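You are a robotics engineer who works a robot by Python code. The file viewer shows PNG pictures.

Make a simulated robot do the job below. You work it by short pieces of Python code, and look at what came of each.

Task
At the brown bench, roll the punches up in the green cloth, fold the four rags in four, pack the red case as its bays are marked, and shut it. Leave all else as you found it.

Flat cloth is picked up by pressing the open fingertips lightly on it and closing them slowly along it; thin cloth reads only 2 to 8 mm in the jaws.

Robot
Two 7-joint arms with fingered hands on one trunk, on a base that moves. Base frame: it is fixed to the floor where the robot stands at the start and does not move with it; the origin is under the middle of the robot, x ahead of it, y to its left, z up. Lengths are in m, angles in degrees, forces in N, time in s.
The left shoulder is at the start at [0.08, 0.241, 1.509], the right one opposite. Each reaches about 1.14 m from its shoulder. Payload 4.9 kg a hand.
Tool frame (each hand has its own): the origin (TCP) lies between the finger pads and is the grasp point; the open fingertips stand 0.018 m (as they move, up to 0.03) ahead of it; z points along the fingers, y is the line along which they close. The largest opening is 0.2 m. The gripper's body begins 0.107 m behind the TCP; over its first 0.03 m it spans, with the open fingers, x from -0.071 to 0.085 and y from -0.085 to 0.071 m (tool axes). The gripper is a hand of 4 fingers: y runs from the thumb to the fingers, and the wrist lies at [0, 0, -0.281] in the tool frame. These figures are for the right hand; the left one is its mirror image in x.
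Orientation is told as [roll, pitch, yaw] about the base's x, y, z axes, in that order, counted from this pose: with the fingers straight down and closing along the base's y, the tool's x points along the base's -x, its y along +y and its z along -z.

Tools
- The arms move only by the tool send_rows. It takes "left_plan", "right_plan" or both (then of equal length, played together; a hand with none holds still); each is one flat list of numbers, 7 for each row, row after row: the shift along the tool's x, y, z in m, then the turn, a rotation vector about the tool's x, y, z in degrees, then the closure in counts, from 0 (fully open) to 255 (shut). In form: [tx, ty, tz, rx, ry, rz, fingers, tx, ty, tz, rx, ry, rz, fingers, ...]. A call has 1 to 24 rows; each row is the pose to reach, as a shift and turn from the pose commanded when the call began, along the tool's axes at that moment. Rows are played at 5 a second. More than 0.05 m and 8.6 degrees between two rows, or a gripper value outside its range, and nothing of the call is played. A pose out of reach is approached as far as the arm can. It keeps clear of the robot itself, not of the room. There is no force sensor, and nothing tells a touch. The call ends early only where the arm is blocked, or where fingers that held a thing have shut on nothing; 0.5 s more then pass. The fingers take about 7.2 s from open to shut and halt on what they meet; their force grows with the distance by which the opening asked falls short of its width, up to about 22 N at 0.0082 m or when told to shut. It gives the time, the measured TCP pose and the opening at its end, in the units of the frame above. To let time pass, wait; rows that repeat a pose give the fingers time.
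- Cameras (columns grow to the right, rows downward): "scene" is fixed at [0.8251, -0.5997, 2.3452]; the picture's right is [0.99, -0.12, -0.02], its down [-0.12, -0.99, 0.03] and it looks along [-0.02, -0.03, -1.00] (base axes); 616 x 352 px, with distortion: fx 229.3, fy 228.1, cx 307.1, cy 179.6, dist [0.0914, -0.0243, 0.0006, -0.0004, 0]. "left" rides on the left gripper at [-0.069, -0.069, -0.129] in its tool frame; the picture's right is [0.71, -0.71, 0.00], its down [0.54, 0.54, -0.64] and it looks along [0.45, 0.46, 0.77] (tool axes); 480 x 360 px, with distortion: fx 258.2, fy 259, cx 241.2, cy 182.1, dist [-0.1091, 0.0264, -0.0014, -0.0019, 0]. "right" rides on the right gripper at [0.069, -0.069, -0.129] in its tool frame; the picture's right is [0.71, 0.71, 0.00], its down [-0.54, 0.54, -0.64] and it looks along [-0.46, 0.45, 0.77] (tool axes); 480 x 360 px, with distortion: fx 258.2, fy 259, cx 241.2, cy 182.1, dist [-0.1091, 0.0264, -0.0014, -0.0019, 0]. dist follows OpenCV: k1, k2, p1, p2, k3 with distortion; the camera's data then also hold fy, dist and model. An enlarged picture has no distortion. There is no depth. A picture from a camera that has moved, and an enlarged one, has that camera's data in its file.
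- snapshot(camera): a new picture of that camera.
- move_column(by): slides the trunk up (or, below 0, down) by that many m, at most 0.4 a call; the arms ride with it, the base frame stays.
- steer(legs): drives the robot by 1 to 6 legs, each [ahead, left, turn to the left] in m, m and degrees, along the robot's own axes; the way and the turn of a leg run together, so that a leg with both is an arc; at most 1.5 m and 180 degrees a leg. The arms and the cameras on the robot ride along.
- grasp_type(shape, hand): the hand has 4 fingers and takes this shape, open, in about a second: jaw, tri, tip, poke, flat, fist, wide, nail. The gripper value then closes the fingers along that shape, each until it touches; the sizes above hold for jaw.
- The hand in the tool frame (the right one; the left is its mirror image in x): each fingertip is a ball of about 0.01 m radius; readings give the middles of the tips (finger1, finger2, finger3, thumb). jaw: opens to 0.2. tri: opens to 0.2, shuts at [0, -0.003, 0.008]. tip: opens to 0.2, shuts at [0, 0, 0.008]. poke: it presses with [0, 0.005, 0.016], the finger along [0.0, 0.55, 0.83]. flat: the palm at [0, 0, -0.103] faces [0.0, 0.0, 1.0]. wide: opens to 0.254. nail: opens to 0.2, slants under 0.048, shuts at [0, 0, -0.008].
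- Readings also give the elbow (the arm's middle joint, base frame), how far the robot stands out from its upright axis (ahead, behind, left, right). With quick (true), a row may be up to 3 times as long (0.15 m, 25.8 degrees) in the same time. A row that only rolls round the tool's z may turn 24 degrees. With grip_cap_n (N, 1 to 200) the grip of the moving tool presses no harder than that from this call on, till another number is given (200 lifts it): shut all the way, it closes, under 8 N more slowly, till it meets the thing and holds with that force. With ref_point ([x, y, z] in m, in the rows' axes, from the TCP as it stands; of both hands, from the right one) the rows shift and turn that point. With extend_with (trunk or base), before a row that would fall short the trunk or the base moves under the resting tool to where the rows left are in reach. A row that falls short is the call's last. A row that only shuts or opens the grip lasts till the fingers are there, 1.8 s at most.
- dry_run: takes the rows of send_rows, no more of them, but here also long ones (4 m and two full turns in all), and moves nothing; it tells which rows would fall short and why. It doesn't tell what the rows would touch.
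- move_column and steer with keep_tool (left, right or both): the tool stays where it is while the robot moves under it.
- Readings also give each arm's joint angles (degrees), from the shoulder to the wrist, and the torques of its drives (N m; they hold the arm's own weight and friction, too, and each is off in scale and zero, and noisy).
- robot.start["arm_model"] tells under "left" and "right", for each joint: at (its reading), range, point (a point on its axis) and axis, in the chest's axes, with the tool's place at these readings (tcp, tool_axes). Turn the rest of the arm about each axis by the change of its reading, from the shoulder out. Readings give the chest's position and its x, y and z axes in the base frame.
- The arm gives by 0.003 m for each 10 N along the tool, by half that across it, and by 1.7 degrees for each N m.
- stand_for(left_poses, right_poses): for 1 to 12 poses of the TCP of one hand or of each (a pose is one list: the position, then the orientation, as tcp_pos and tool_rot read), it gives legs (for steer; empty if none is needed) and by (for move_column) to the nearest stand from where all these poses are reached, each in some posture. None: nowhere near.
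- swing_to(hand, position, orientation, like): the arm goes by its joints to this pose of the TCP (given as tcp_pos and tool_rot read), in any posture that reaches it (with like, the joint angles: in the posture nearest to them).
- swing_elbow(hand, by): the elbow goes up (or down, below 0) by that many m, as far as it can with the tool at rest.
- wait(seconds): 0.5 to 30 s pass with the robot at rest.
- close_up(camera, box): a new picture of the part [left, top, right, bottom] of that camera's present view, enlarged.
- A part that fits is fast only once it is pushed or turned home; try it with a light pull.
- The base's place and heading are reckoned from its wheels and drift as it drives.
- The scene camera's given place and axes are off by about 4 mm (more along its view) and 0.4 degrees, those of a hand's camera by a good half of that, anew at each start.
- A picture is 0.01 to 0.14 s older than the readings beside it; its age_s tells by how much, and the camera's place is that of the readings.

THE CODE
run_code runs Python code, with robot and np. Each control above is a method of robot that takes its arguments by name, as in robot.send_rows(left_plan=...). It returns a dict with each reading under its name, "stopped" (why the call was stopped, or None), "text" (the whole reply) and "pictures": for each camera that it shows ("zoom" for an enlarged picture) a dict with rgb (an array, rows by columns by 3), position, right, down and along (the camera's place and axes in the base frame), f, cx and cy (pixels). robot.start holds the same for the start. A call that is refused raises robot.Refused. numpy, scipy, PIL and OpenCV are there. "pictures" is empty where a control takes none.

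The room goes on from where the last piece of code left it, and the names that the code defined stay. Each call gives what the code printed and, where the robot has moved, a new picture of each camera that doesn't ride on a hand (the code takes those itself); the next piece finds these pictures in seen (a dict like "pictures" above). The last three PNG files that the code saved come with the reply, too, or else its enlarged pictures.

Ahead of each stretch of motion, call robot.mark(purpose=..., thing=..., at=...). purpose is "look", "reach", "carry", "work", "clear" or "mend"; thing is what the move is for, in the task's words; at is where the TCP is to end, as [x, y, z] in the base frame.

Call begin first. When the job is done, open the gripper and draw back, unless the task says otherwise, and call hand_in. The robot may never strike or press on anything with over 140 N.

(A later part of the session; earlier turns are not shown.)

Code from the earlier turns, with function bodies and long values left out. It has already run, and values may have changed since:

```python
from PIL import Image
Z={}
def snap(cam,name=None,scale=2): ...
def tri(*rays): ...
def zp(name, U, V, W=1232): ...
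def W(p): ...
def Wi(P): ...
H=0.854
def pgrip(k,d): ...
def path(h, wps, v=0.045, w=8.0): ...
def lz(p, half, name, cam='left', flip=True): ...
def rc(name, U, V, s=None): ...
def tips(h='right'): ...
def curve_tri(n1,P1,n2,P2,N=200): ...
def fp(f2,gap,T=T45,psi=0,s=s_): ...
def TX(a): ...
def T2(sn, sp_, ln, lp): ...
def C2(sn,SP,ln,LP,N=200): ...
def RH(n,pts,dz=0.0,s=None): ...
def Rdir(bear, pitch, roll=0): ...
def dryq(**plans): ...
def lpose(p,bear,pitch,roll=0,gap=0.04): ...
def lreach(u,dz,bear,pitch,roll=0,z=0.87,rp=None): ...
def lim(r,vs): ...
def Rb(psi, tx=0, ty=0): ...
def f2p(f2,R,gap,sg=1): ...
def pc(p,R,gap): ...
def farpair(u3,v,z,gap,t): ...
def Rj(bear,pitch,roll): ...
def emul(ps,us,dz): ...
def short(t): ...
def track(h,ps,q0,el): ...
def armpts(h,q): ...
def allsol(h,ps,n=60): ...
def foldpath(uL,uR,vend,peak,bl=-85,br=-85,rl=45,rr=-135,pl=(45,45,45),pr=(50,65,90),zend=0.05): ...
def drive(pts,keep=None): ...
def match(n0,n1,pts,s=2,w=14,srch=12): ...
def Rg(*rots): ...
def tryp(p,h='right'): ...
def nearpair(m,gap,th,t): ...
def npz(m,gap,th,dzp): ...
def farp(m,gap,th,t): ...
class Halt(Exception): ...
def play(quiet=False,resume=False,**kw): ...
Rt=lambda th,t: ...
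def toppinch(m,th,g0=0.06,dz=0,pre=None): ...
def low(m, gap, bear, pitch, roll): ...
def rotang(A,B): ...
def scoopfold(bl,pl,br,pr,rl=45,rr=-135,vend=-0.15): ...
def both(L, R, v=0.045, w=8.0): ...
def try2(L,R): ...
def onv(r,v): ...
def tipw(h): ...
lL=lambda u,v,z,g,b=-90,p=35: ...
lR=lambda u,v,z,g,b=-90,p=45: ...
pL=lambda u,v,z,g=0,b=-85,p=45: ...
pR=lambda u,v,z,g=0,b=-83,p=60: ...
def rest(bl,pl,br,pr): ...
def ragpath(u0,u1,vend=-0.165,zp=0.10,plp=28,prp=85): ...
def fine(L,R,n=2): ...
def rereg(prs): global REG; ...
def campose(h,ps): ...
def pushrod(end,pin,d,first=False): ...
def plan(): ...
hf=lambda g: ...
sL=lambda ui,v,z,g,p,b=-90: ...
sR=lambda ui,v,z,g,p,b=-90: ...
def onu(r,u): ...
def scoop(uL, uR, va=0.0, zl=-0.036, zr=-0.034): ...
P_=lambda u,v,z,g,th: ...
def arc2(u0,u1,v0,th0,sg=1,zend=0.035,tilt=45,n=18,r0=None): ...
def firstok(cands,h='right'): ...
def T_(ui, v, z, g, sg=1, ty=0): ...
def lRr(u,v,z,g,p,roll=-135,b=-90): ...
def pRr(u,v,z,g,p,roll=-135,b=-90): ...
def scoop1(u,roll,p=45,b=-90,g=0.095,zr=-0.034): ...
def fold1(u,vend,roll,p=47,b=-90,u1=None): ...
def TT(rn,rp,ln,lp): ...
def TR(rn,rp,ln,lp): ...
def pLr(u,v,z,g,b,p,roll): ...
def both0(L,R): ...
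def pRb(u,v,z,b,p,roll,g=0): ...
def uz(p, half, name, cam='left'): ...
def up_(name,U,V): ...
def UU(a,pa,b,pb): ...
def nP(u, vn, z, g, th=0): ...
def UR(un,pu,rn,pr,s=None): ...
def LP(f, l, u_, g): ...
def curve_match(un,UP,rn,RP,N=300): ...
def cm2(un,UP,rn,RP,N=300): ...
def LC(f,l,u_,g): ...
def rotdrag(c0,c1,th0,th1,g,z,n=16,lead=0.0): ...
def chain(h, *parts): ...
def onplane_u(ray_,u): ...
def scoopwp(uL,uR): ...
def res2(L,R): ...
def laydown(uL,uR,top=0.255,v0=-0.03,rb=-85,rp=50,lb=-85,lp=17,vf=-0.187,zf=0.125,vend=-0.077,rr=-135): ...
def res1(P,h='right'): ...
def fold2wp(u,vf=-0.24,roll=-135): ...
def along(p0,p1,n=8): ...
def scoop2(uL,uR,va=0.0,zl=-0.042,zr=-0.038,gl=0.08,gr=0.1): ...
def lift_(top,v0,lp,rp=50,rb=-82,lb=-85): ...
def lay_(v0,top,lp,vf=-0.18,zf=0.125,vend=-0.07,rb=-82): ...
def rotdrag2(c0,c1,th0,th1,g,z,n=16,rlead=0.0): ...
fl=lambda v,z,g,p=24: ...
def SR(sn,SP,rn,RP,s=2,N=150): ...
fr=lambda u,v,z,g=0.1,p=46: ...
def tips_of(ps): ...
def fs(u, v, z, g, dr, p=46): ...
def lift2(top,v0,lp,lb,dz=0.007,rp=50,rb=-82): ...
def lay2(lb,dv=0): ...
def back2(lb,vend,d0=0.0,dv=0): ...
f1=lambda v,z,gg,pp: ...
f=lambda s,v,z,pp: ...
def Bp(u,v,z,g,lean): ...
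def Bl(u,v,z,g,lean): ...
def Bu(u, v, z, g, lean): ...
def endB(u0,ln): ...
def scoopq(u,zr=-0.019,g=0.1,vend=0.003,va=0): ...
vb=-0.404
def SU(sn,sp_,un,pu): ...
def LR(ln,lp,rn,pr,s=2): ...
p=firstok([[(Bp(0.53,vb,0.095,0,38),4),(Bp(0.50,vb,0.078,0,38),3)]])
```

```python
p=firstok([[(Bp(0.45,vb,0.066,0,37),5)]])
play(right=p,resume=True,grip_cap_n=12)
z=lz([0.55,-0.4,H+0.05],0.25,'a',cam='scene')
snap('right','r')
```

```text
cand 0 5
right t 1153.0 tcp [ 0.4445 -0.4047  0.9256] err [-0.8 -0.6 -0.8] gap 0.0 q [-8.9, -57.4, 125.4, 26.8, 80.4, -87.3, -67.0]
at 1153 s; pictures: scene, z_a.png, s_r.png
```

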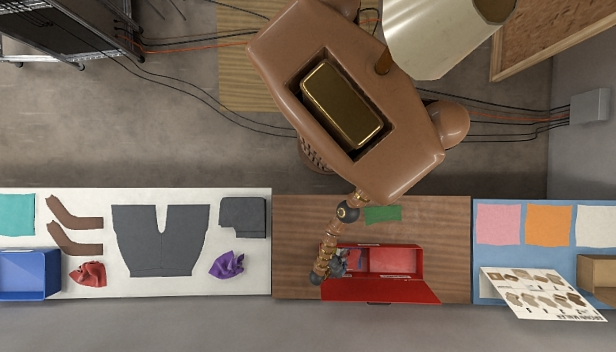

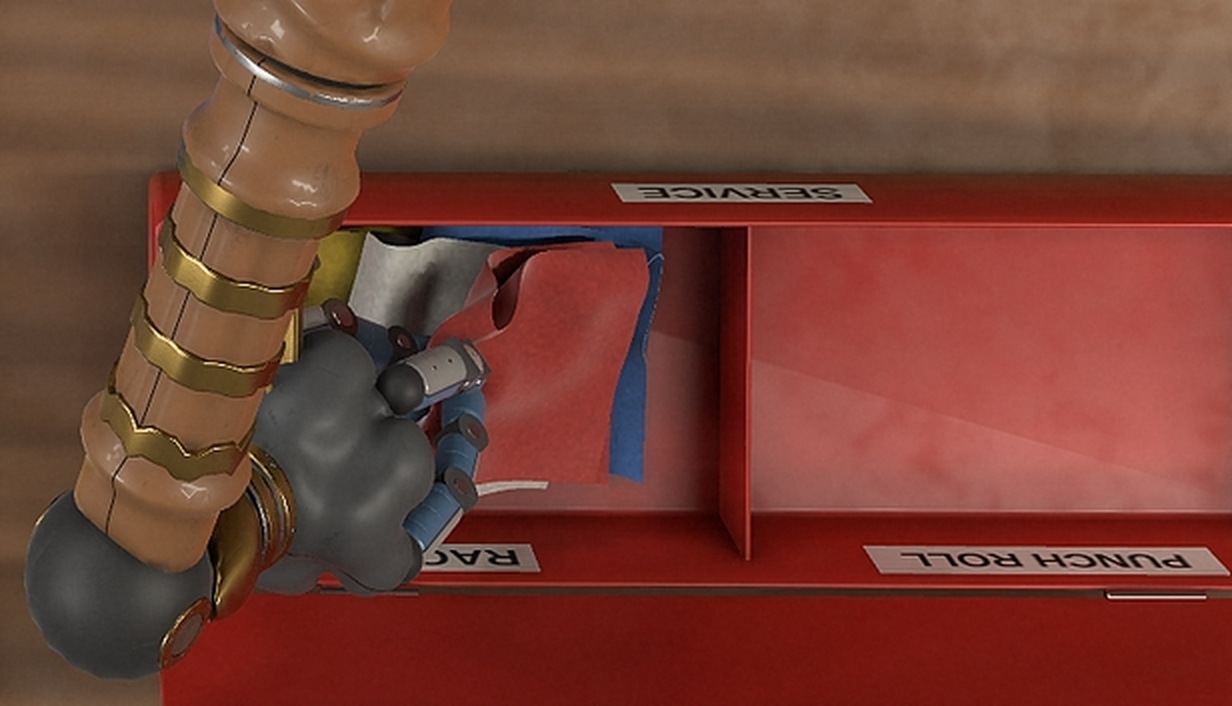

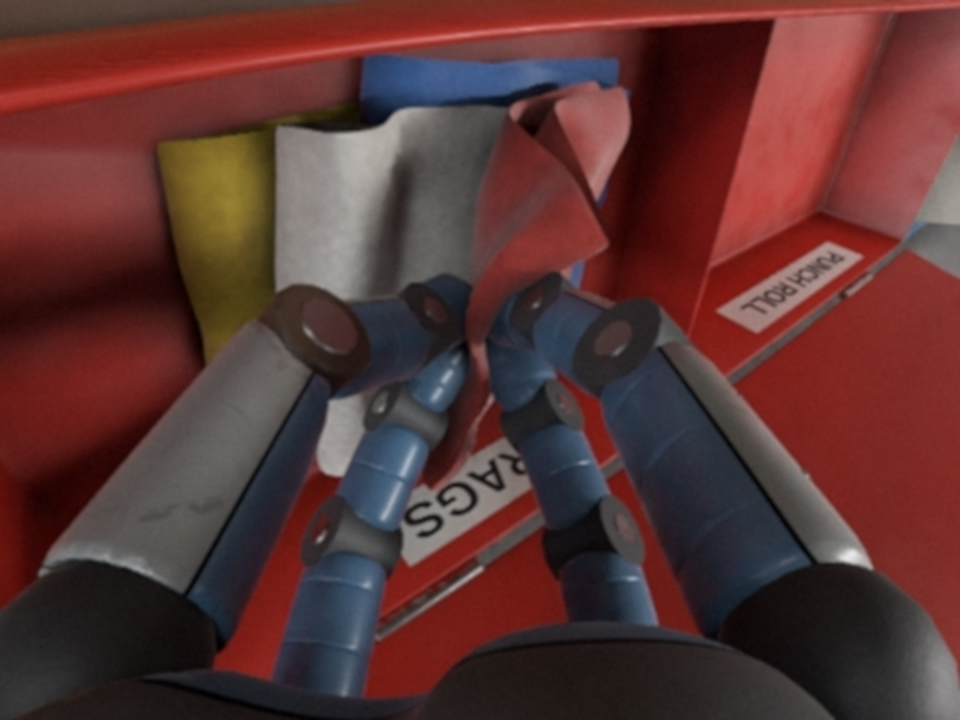

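```python
robot.mark(purpose='clear',thing='red rag',at=list(Bl(0.455,vb,0.07,0.07,7)[0]))
p=path('right',[(Bl(0.456,vb,0.071,0.034,20),5),(Bl(0.455,vb,0.072,0.07,6),6)])
if tryp(p):
    play(right=p,resume=True)
z=lz([0.55,-0.4,H+0.05],0.25,'a',cam='scene')
snap('right','r')
```

```text
right t 1155.6 tcp [ 0.4227 -0.4049  0.9302] err [-0.3 -0.8 -0.5] gap 0.0684 q [-0.3, -54.5, 110.9, 58.6, 55.7, -86.3, -39.7]
at 1156 s; pictures: scene, z_a.png, s_r.png
```

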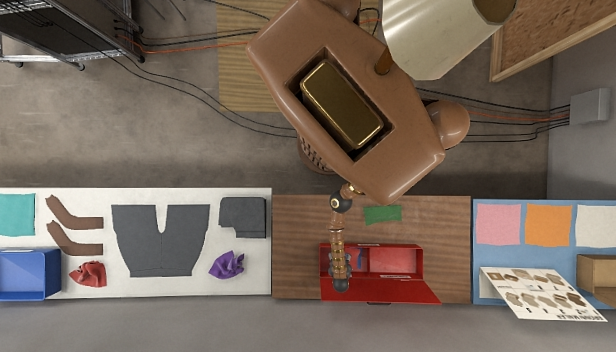

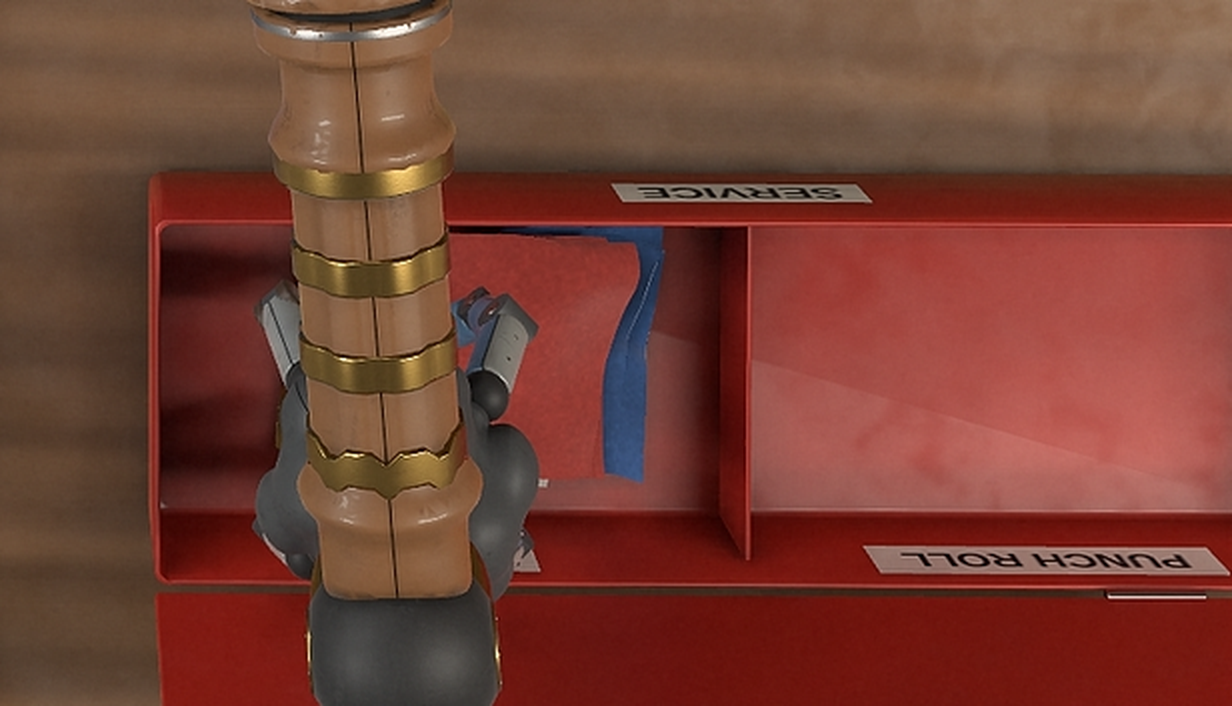

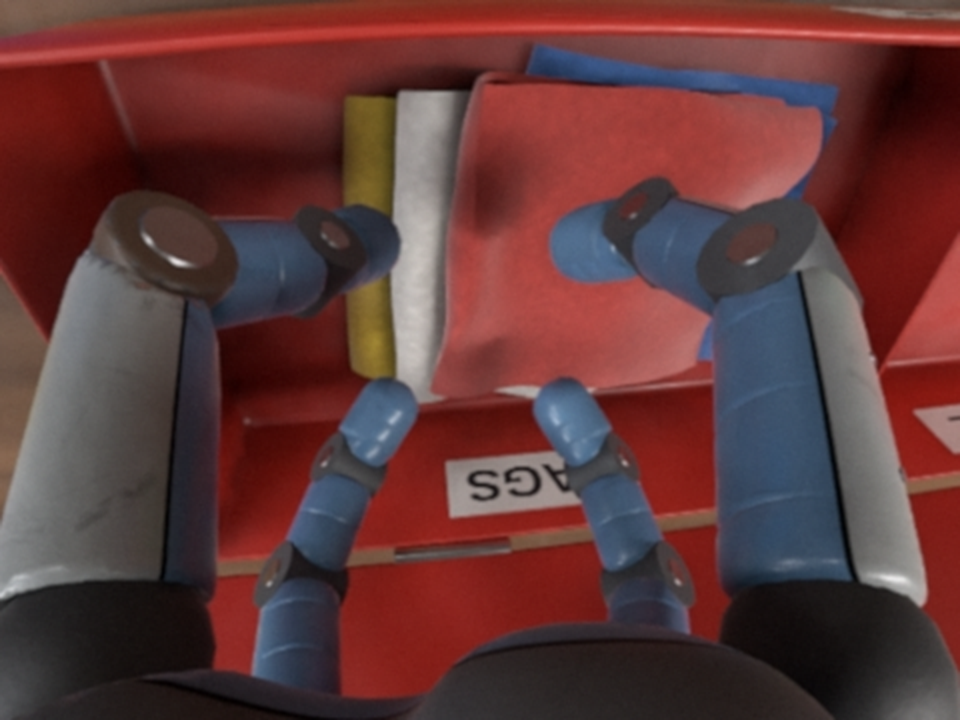

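```python
robot.mark(purpose='clear',thing='red rag',at=list(Bp(0.47,-0.36,0.16,0.07,3)[0]))
p=firstok([[(Bp(0.425,vb,0.115,0.07,5),2),(Bp(0.49,-0.345,0.15,0.07,2),2)]])
play(right=p,resume=True)
snap('right','r')
z=lz([0.47,-0.41,H+0.04],0.13,'b',cam='right',flip=False)
z=lz([0.71,-0.12,H],0.2,'a',cam='scene')
```

```text
cand 0 5
right t 1157.1 tcp [ 0.4896 -0.3453  1.0114] err [-0.2 -0.3 -0.6] gap 0.0687 q [7.3, -52.1, 106.7, 86.0, 51.8, -99.9, -23.3]
at 1157 s; pictures: scene, s_r.png, z_b.png, z_a.png
```

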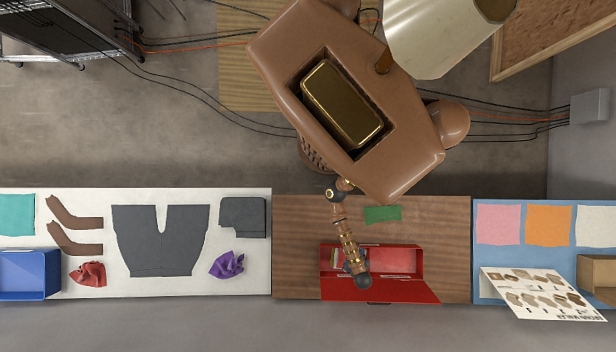

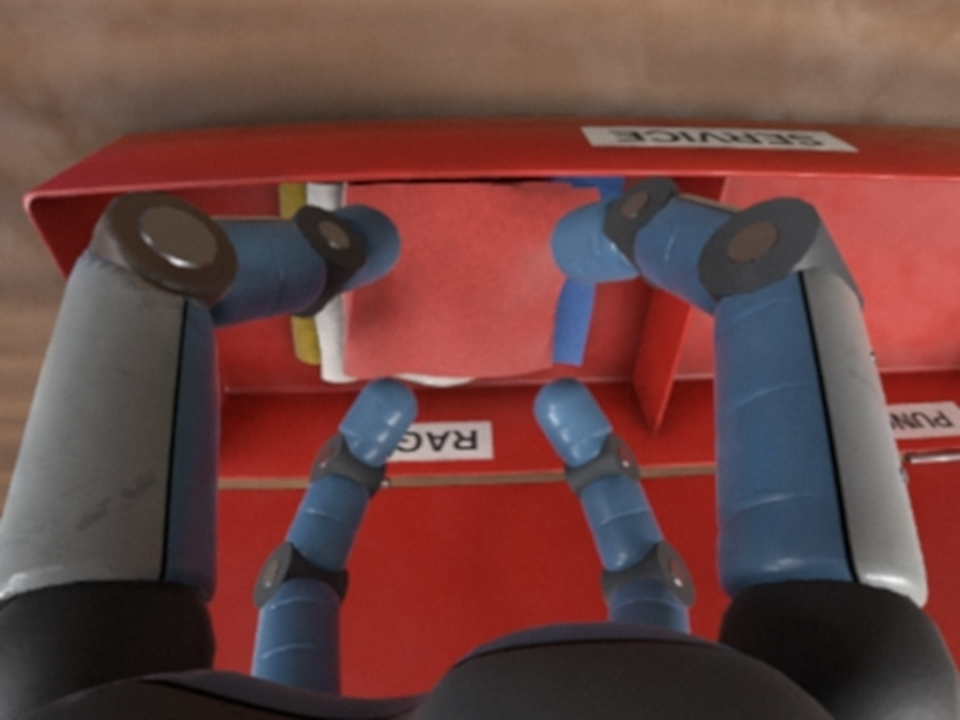

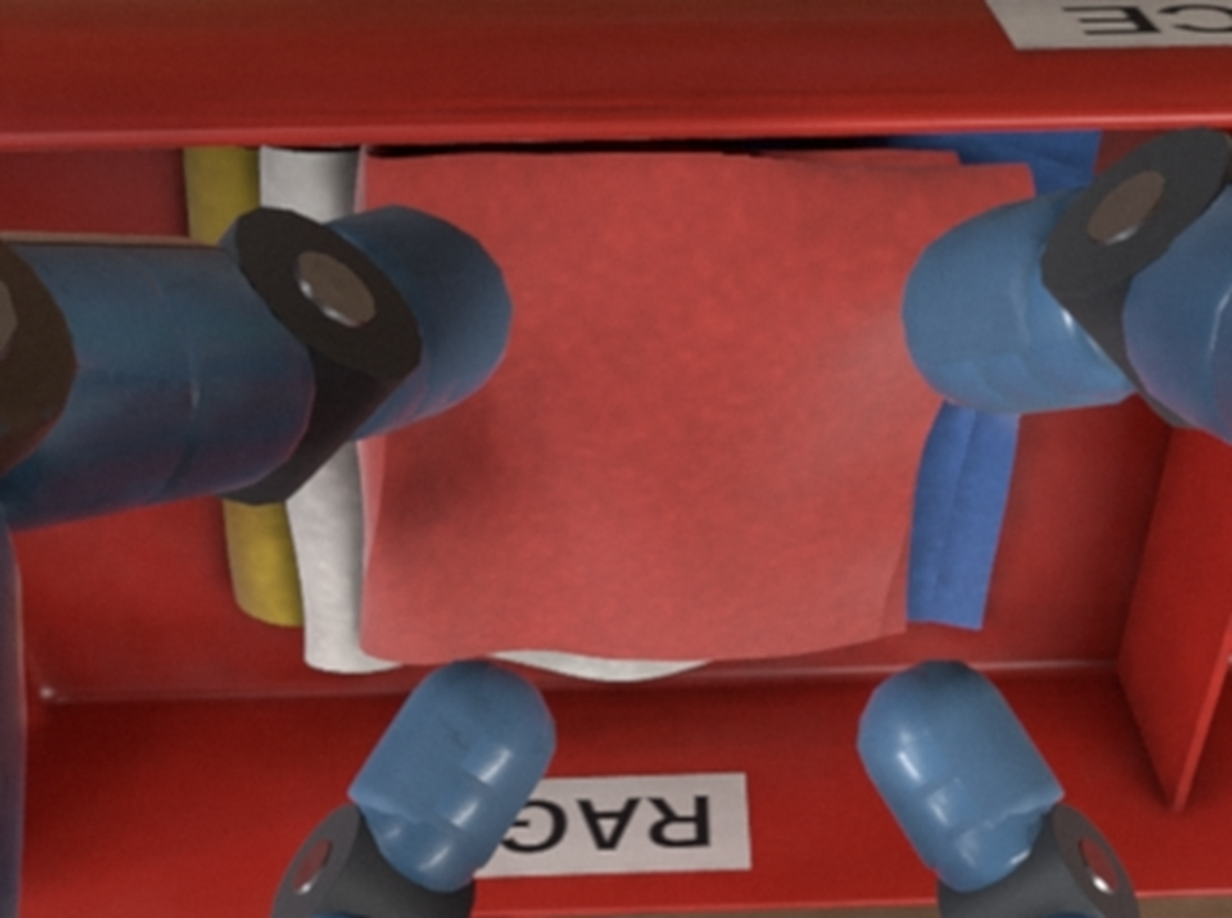

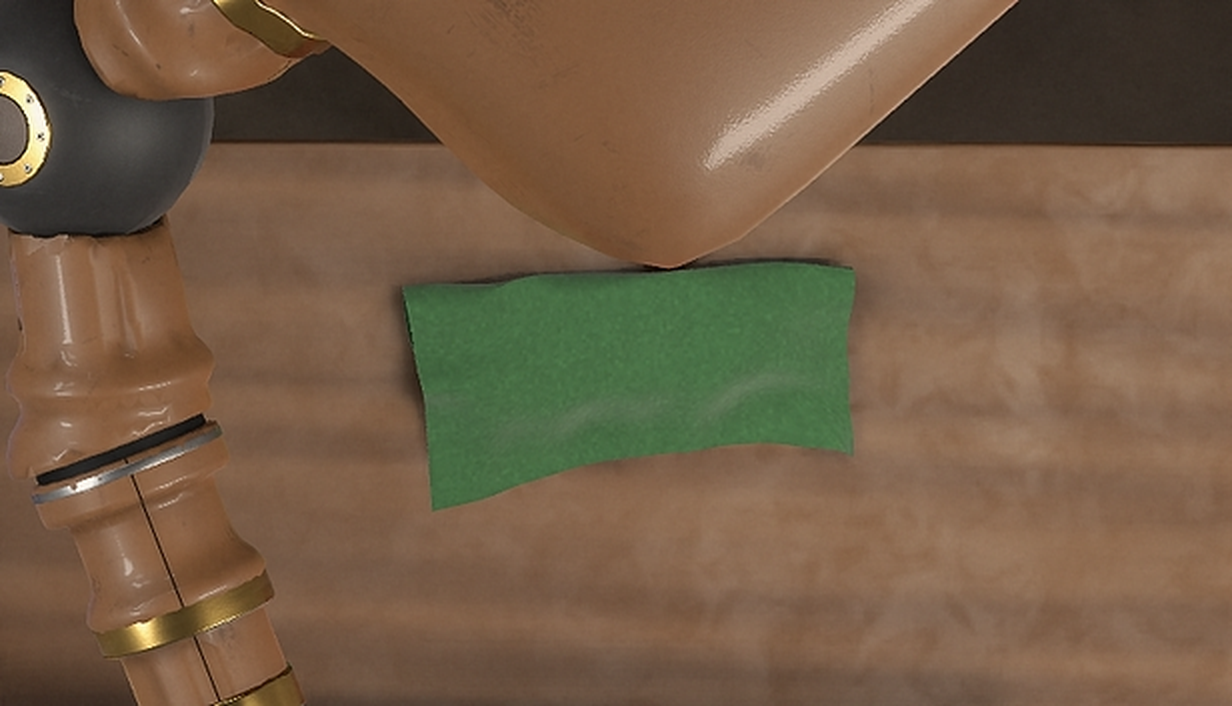

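```python
snap('left','l')
z=lz([0.70,-0.1,H+0.01],0.16,'b',cam='left')
print([k for k in Z.keys()][-60:])
import os,glob
print(sorted(glob.glob('*.png'),key=os.path.getmtime)[-400:])
```

```text
['l4', 's4', 'r5', 'l5', 'base5', 'top', 'b6', 'l6', 'r6', 'b7', 'fl3', 'l7', 'r7', 'l8', 'r8', 'under', 'b8', 'cf', 'b9', 'b10', 'r10', 'b11', 'r11', 'p2h', 'l12', 'r12', 'lv', 'rv', 'r13', 'lv2', 'r14', 'sg', 'rv2', 'rv0', 'rv1', 'L1', 'S1', 'L2', 'r1old', 'a1', 'a2', 'a3', 'a4', 'red0', 'a5', 'sc', 'lw', 'aw', 'rw', 'u1', 'u2', 'u3', 'u1x', 'all', 'w0', 'w1', 'y0', 'yl', 'la', 'l']
['z_y.png', 'z_w.png', 'z_r.png', 's_left0.png', 's_right0.png', 's_scene0.png', 'z_r0.png', 'z_red.png', 'z_h1.png', 's_l2.png', 's_s2.png', 'z_pr.png', 'z_prl.png', 'z_bl.png', 'z_fl.png', 'z_fr.png', 'z_fl2.png', 's_r3.png', 's_l3.png', 'z_back.png', 's_r4.png', 's_l4.png', 's_s4.png', 's_r5.png', 's_l5.png', 'z_base5.png', 'z_top.png', 'z_b6.png', 's_l6.png', 's_r6.png', 'z_b7.png', 'z_fl3.png', 'diff.png', 's_l7.png', 's_r7.png', 's_l8.png', 's_r8.png', 'z_under.png', 'z_b8.png', 'z_cf.png', 'fit.png', 'z_b9.png', 'z_b10.png', 'z_h1o.png', 's_r10.png', 'z_b11.png', 's_r11.png', 'z_p2h.png', 's_l12.png', 's_r12.png', 's_r13.png', 'z_lv2.png', 's_r14.png', 'z_rv2.png', 'z_rv0.png', 'z_rv1.png', 'z_sg.png', 'z_lv.png', 'z_rv.png', 'z_L2.png', 'z_S1.png', 'z_L1.png', 'z_a4.png', 'z_r1.png', 'z_red0.png', 'z_a1c.png', 's_a3.png', 's_r0.png', 's_sc.png', 'z_aw.png', 'z_u3.png', 'z_lw.png', 'z_rw.png', 'z_u2e.png', 'z_u1.png', 'z_u2.png', 'z_a2.png', 'z_r4.png', 'z_l4.png', 'z_r5.png', 'z_a1.png', 'z_all.png', 'z_y0.png', 'z_yl.png', 'z_l3.png', 'z_c0.png', 's_r2.png', 'z_r3.png', 'z_r2.png', 'z_w1.png', 's_l1.png', 'z_l2.png', 'z_l1.png', 's_r1.png', 'z_w0.png', 'z_rr.png', 'z_c.png', 's_r.png', 'z_a.png',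 's_l.png', 'z_b.png']
at 1157 s; pictures: s_l.png, z_b.png
```

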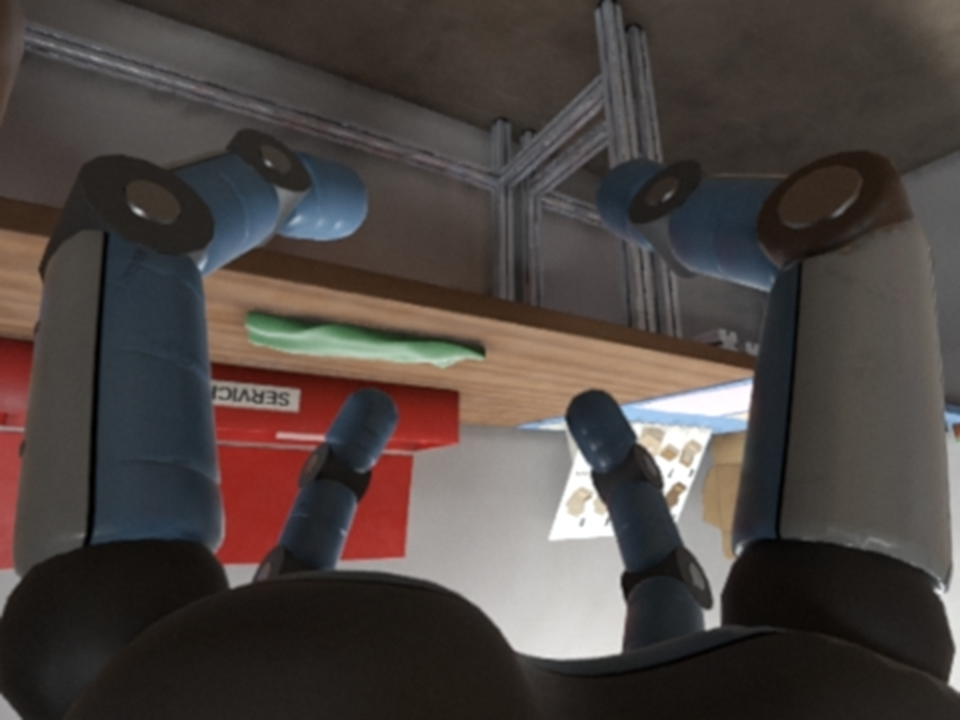

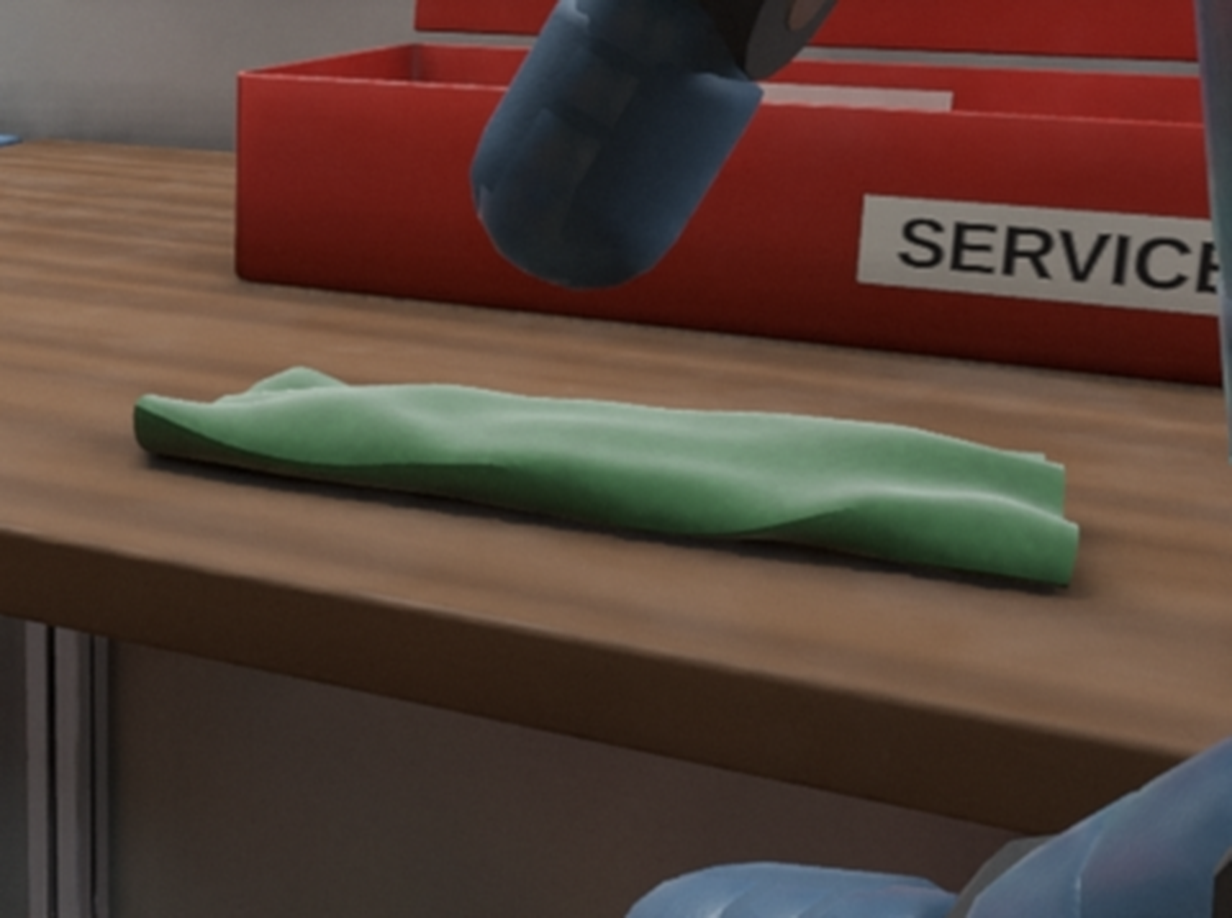

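```python
def mont(names,out,w=616):
    ims=[Image.open(n).convert('RGB') for n in names];ims=[i.resize((w,int(w*i.size[1]/i.size[0]))) for i in ims]
    hh=max(i.size[1] for i in ims);M=Image.new('RGB',(2*w,hh*((len(ims)+1)//2)))
    for k,i in enumerate(ims):M.paste(i,((k%2)*w,(k//2)*hh))
    M.save(out)
mont(['z_pr.png','z_lv2.png','z_rv2.png','z_rv0.png'],'m1.png')
mont(['z_rv1.png','z_sg.png','z_lv.png','z_rv.png'],'m2.png')
mont(['z_L2.png','z_S1.png','z_L1.png','z_p2h.png'],'m3.png')
import time
for n in ['z_pr.png','z_p2h.png','z_lv2.png','z_rv2.png','z_rv0.png','z_rv1.png','z_sg.png','z_lv.png','z_rv.png','z_L2.png','z_S1.png','z_L1.png','z_a4.png']:print(n,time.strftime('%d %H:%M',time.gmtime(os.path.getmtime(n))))
```

```text
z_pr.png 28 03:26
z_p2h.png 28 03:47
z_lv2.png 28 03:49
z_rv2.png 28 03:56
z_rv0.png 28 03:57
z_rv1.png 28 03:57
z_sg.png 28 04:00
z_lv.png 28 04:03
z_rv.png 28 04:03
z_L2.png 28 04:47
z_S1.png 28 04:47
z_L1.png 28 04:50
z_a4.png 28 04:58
at 1157 s; pictures: m1.png, m2.png, m3.png
```

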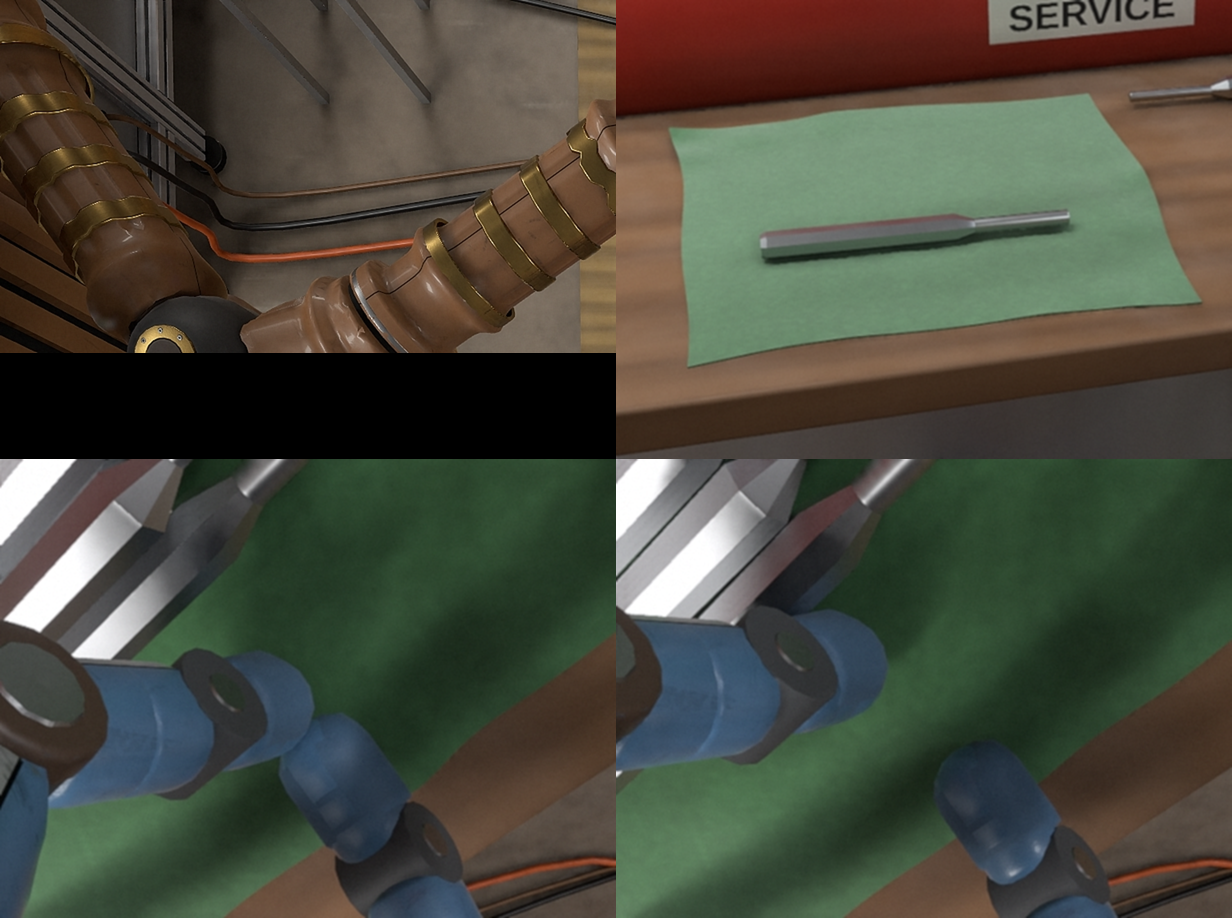

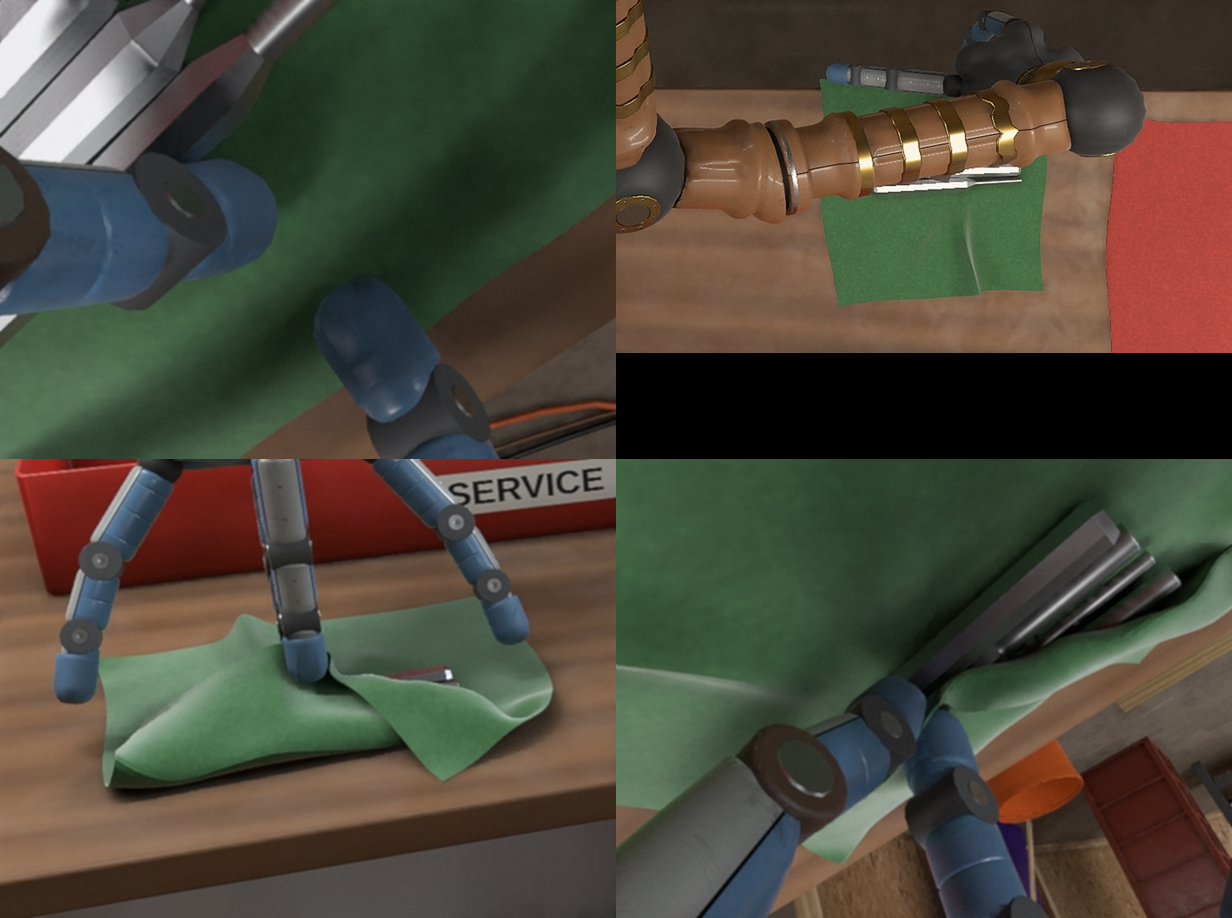

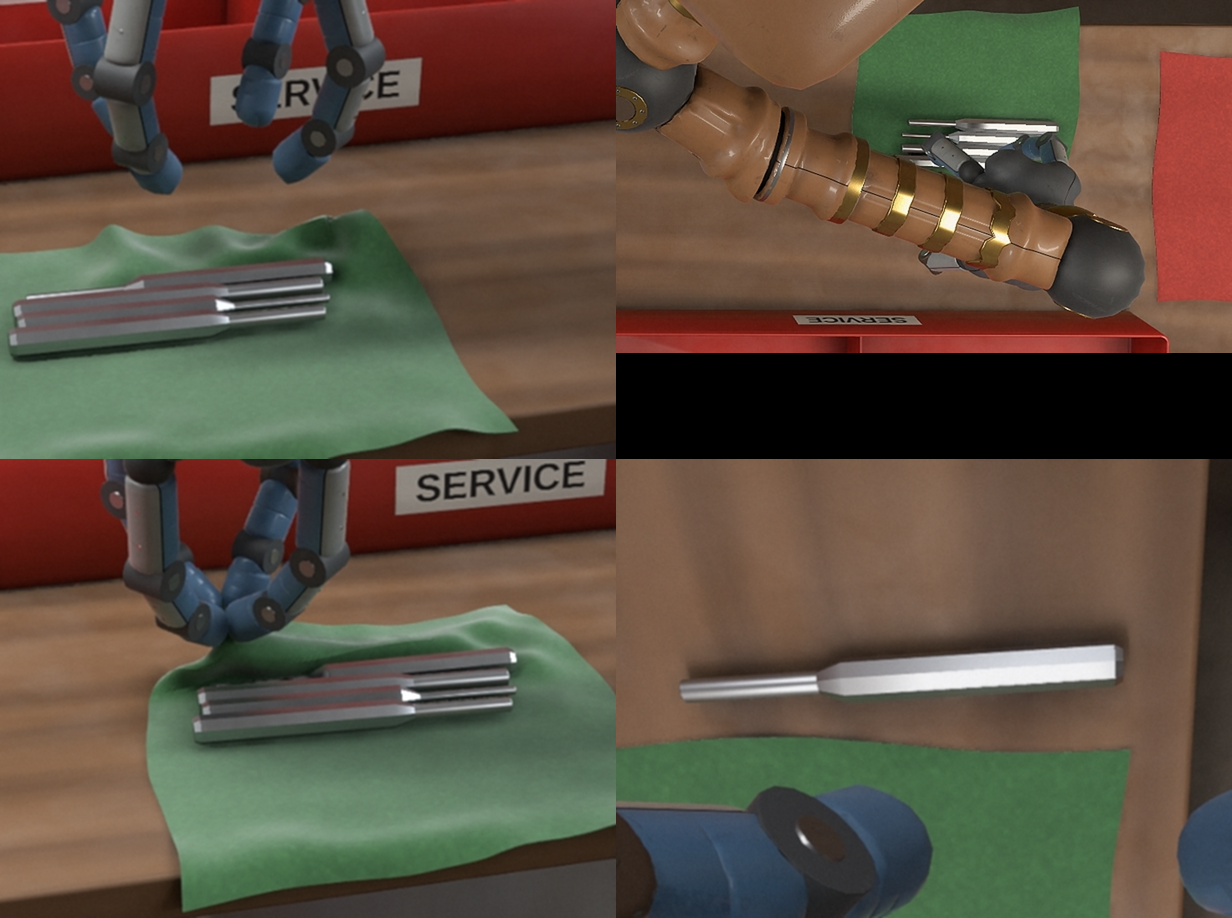

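```python
ur=0.704
robot.mark(purpose='reach',thing='punch roll',at=list(P_(ur,-0.1,0.011,0.105,0)[0]))
wp=[P_(0.60,-0.23,0.14,0.09,-45),P_(ur,-0.1,0.075,0.108,0)]
rest=[P_(ur,-0.1,0.011,0.105,0),P_(ur,-0.1,0.17,0.03,0),P_(0.758,-0.385,0.17,0.03,0),P_(0.758,-0.385,0.06,0.03,0),P_(0.758,-0.42,0.013,0.03,0)]
print(tryp(path('right',wp+rest)))
p=firstok([wp])
play(right=p)
snap('right','r')
z=lz([0.70,-0.1,H+0.01],0.16,'b',cam='left')
```

```text
True
cand 0 12
right t 1160.3 tcp [ 0.7045 -0.1002  0.9363] err [ 0.4 -0.3 -0.7] gap 0.1065 q [14.8, -54.8, 65.6, 122.1, 47.8, -91.2, -67.9]
at 1160 s; pictures: scene, s_r.png, z_b.png
```

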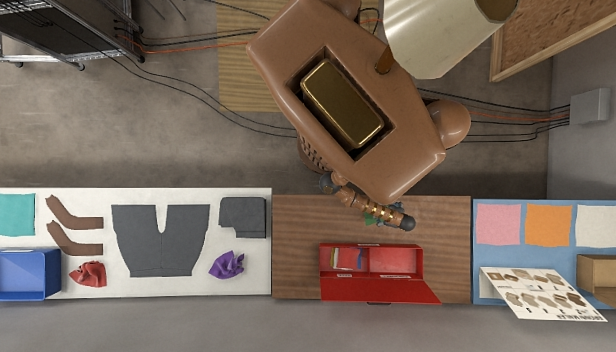

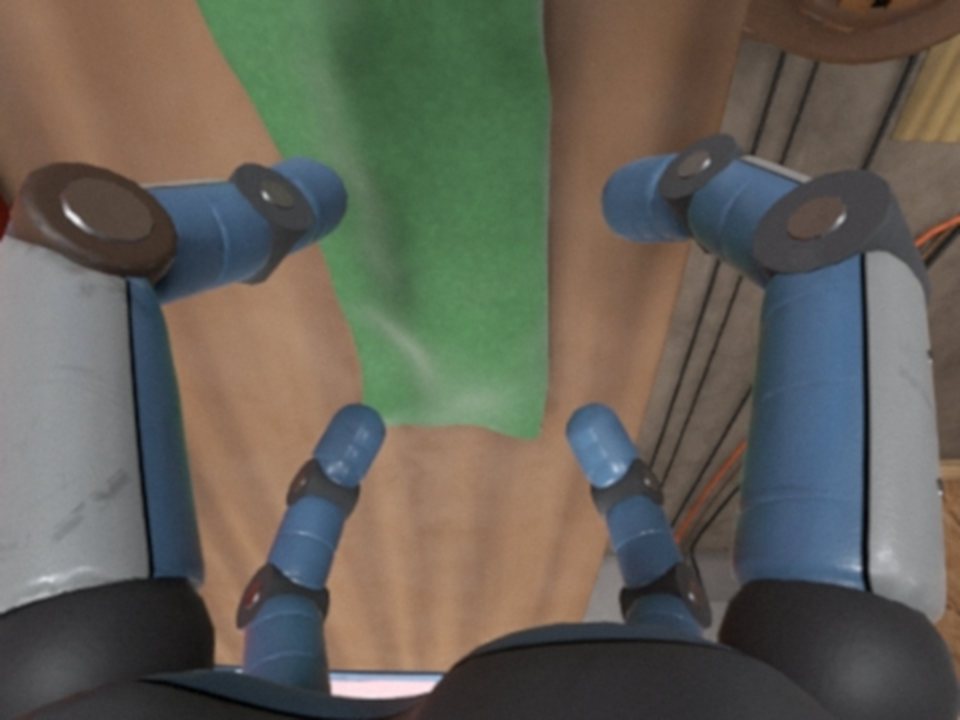

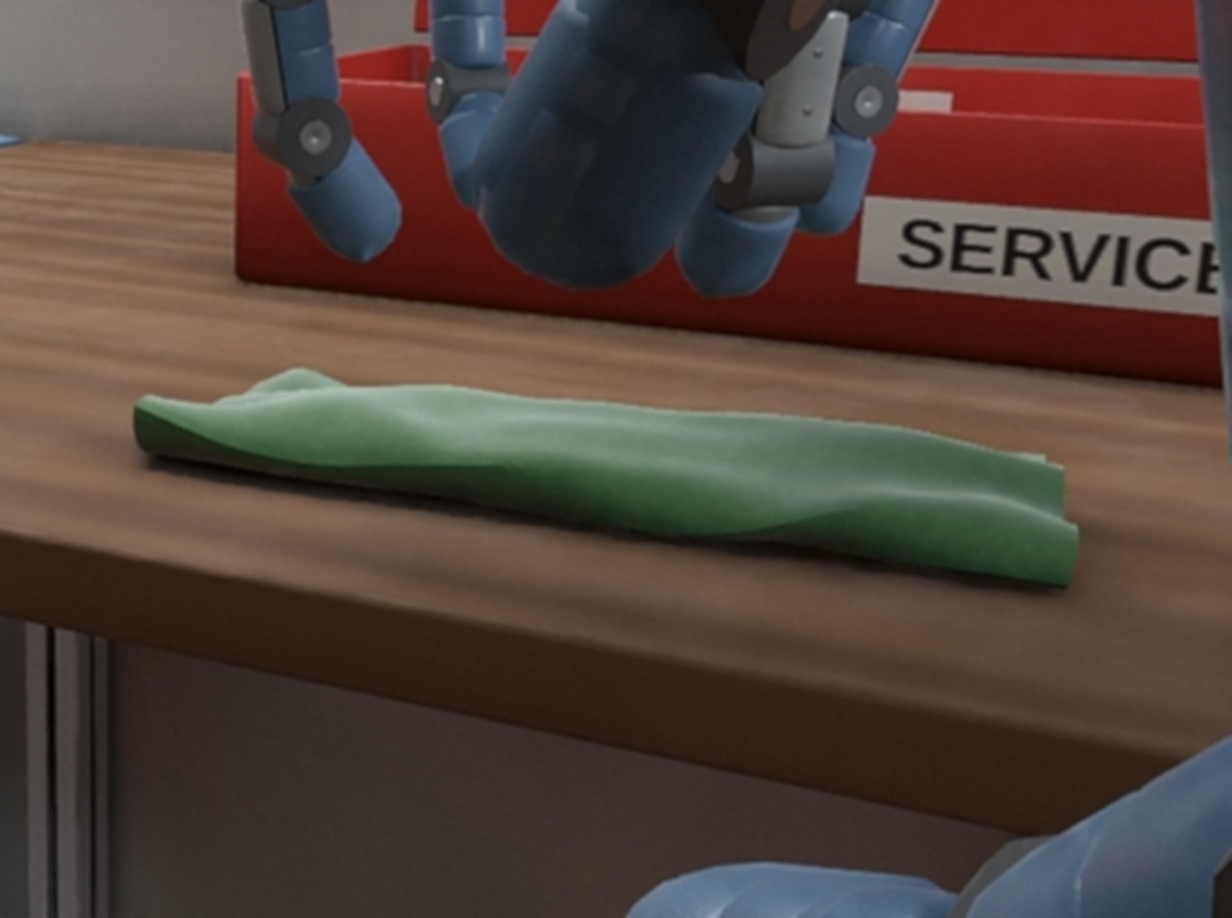

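```python
o=RH('r',[(543,10,0.01),(551,100,0.01),(548,200,0.01),(546,300,0.01),(548,380,0.01),(540,436,0.01),(200,5,0.002),(265,125,0.002),(330,270,0.002),(360,380,0.002),(330,80,0.013),(375,220,0.013),(420,360,0.02)],0,2)
z=lz([0.48,-0.41,H+0.03],0.1,'a',cam='scene')
z=robot.close_up(camera='right',box=[80,0,380,225])['pictures']['zoom']
im=z['rgb'].astype(float);g=im[...,1];g=np.clip((g-np.percentile(g,5))/(np.percentile(g,95)-np.percentile(g,5)),0,1)
Image.fromarray((g*255).astype(np.uint8)).resize((1232,924),Image.LANCZOS).save('z_rr.png')
```

```text
(543, 10, 0.01) [ 0.6196 -0.0795]
(551, 100, 0.01) [ 0.6482 -0.0749]
(548, 200, 0.01) [ 0.6863 -0.0734]
(546, 300, 0.01) [ 0.734  -0.0709]
(548, 380, 0.01) [ 0.783  -0.0662]
(540, 436, 0.01) [ 0.8258 -0.0673]
(200, 5, 0.002) [ 0.616  -0.1985]
(265, 125, 0.002) [ 0.6577 -0.1849]
(330, 270, 0.002) [ 0.7225 -0.1705]
(360, 380, 0.002) [ 0.7901 -0.1668]
(330, 80, 0.013) [ 0.6403 -0.1533]
(375, 220, 0.013) [ 0.6934 -0.1439]
(420, 360, 0.02) [ 0.7614 -0.13  ]
at 1160 s; pictures: z_a.png, z_rr.png
```

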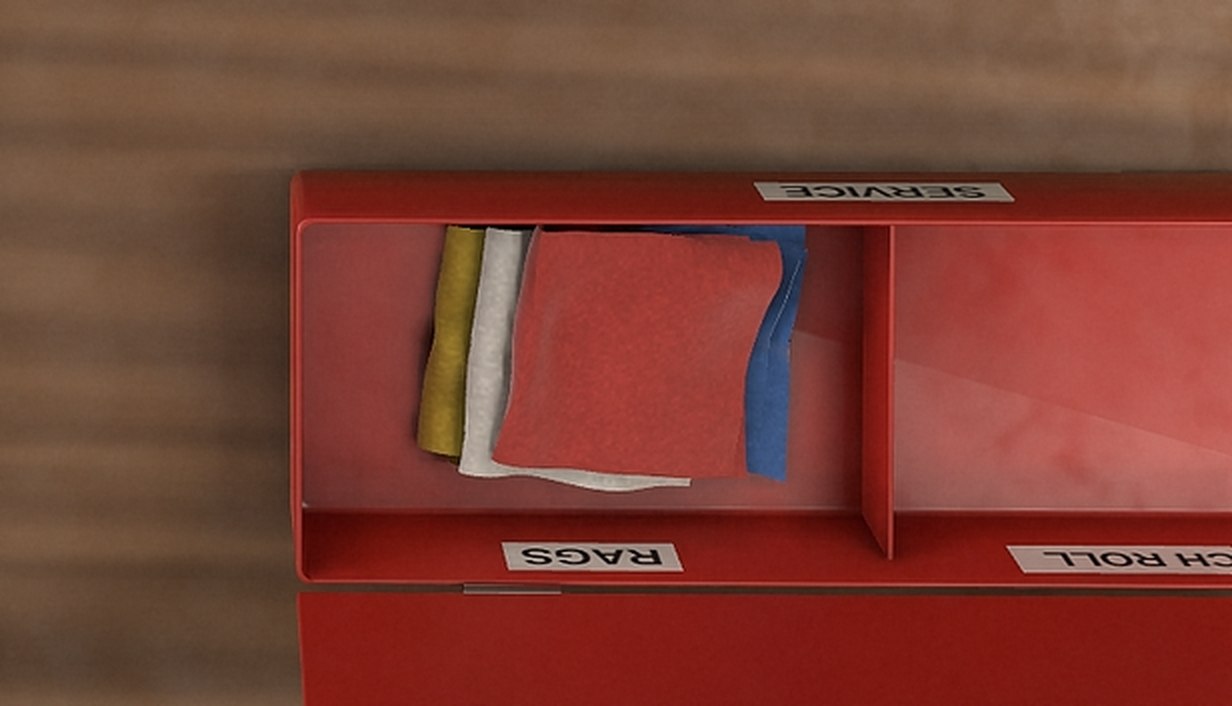

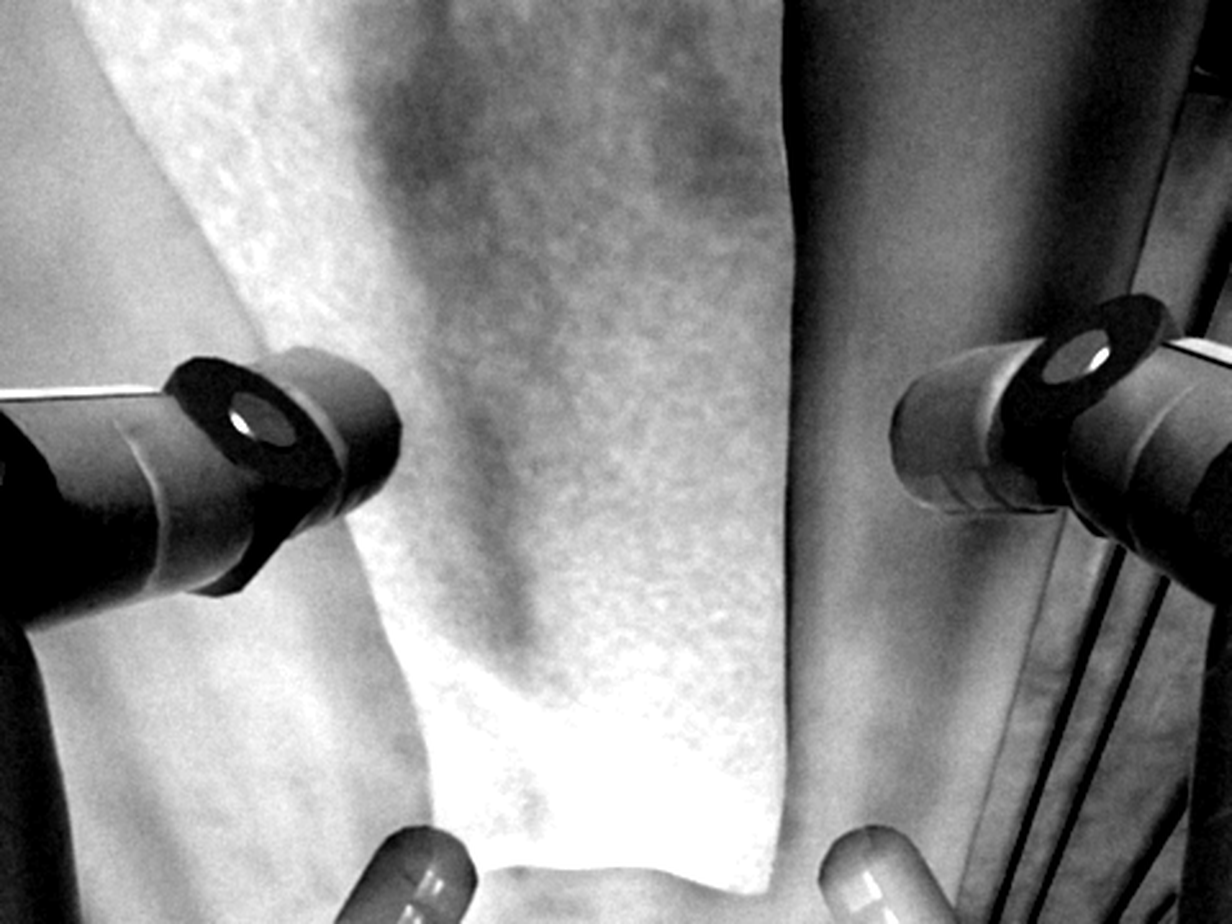

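```python
vc=-0.105;thr=4
p=path('right',[(P_(ur,vc,0.03,0.128,thr),3),(P_(ur,vc,0.0165,0.126,thr),2),(P_(ur,vc,0.0145,0.102,thr),5),(P_(ur,vc,0.011,0.09,thr),3)])
play(right=p,resume=True,grip_cap_n=16)
snap('right','r')
z=lz([0.70,-0.1,H+0.01],0.16,'b',cam='left')
```

```text
right t 1164.2 tcp [ 0.7039 -0.1049  0.8729] err [-0.1  0.1 -0.1] gap 0.0906 q [14.9, -51.9, 61.8, 114.7, 44.2, -85.6, -75.0]
at 1164 s; pictures: scene, s_r.png, z_b.png
```

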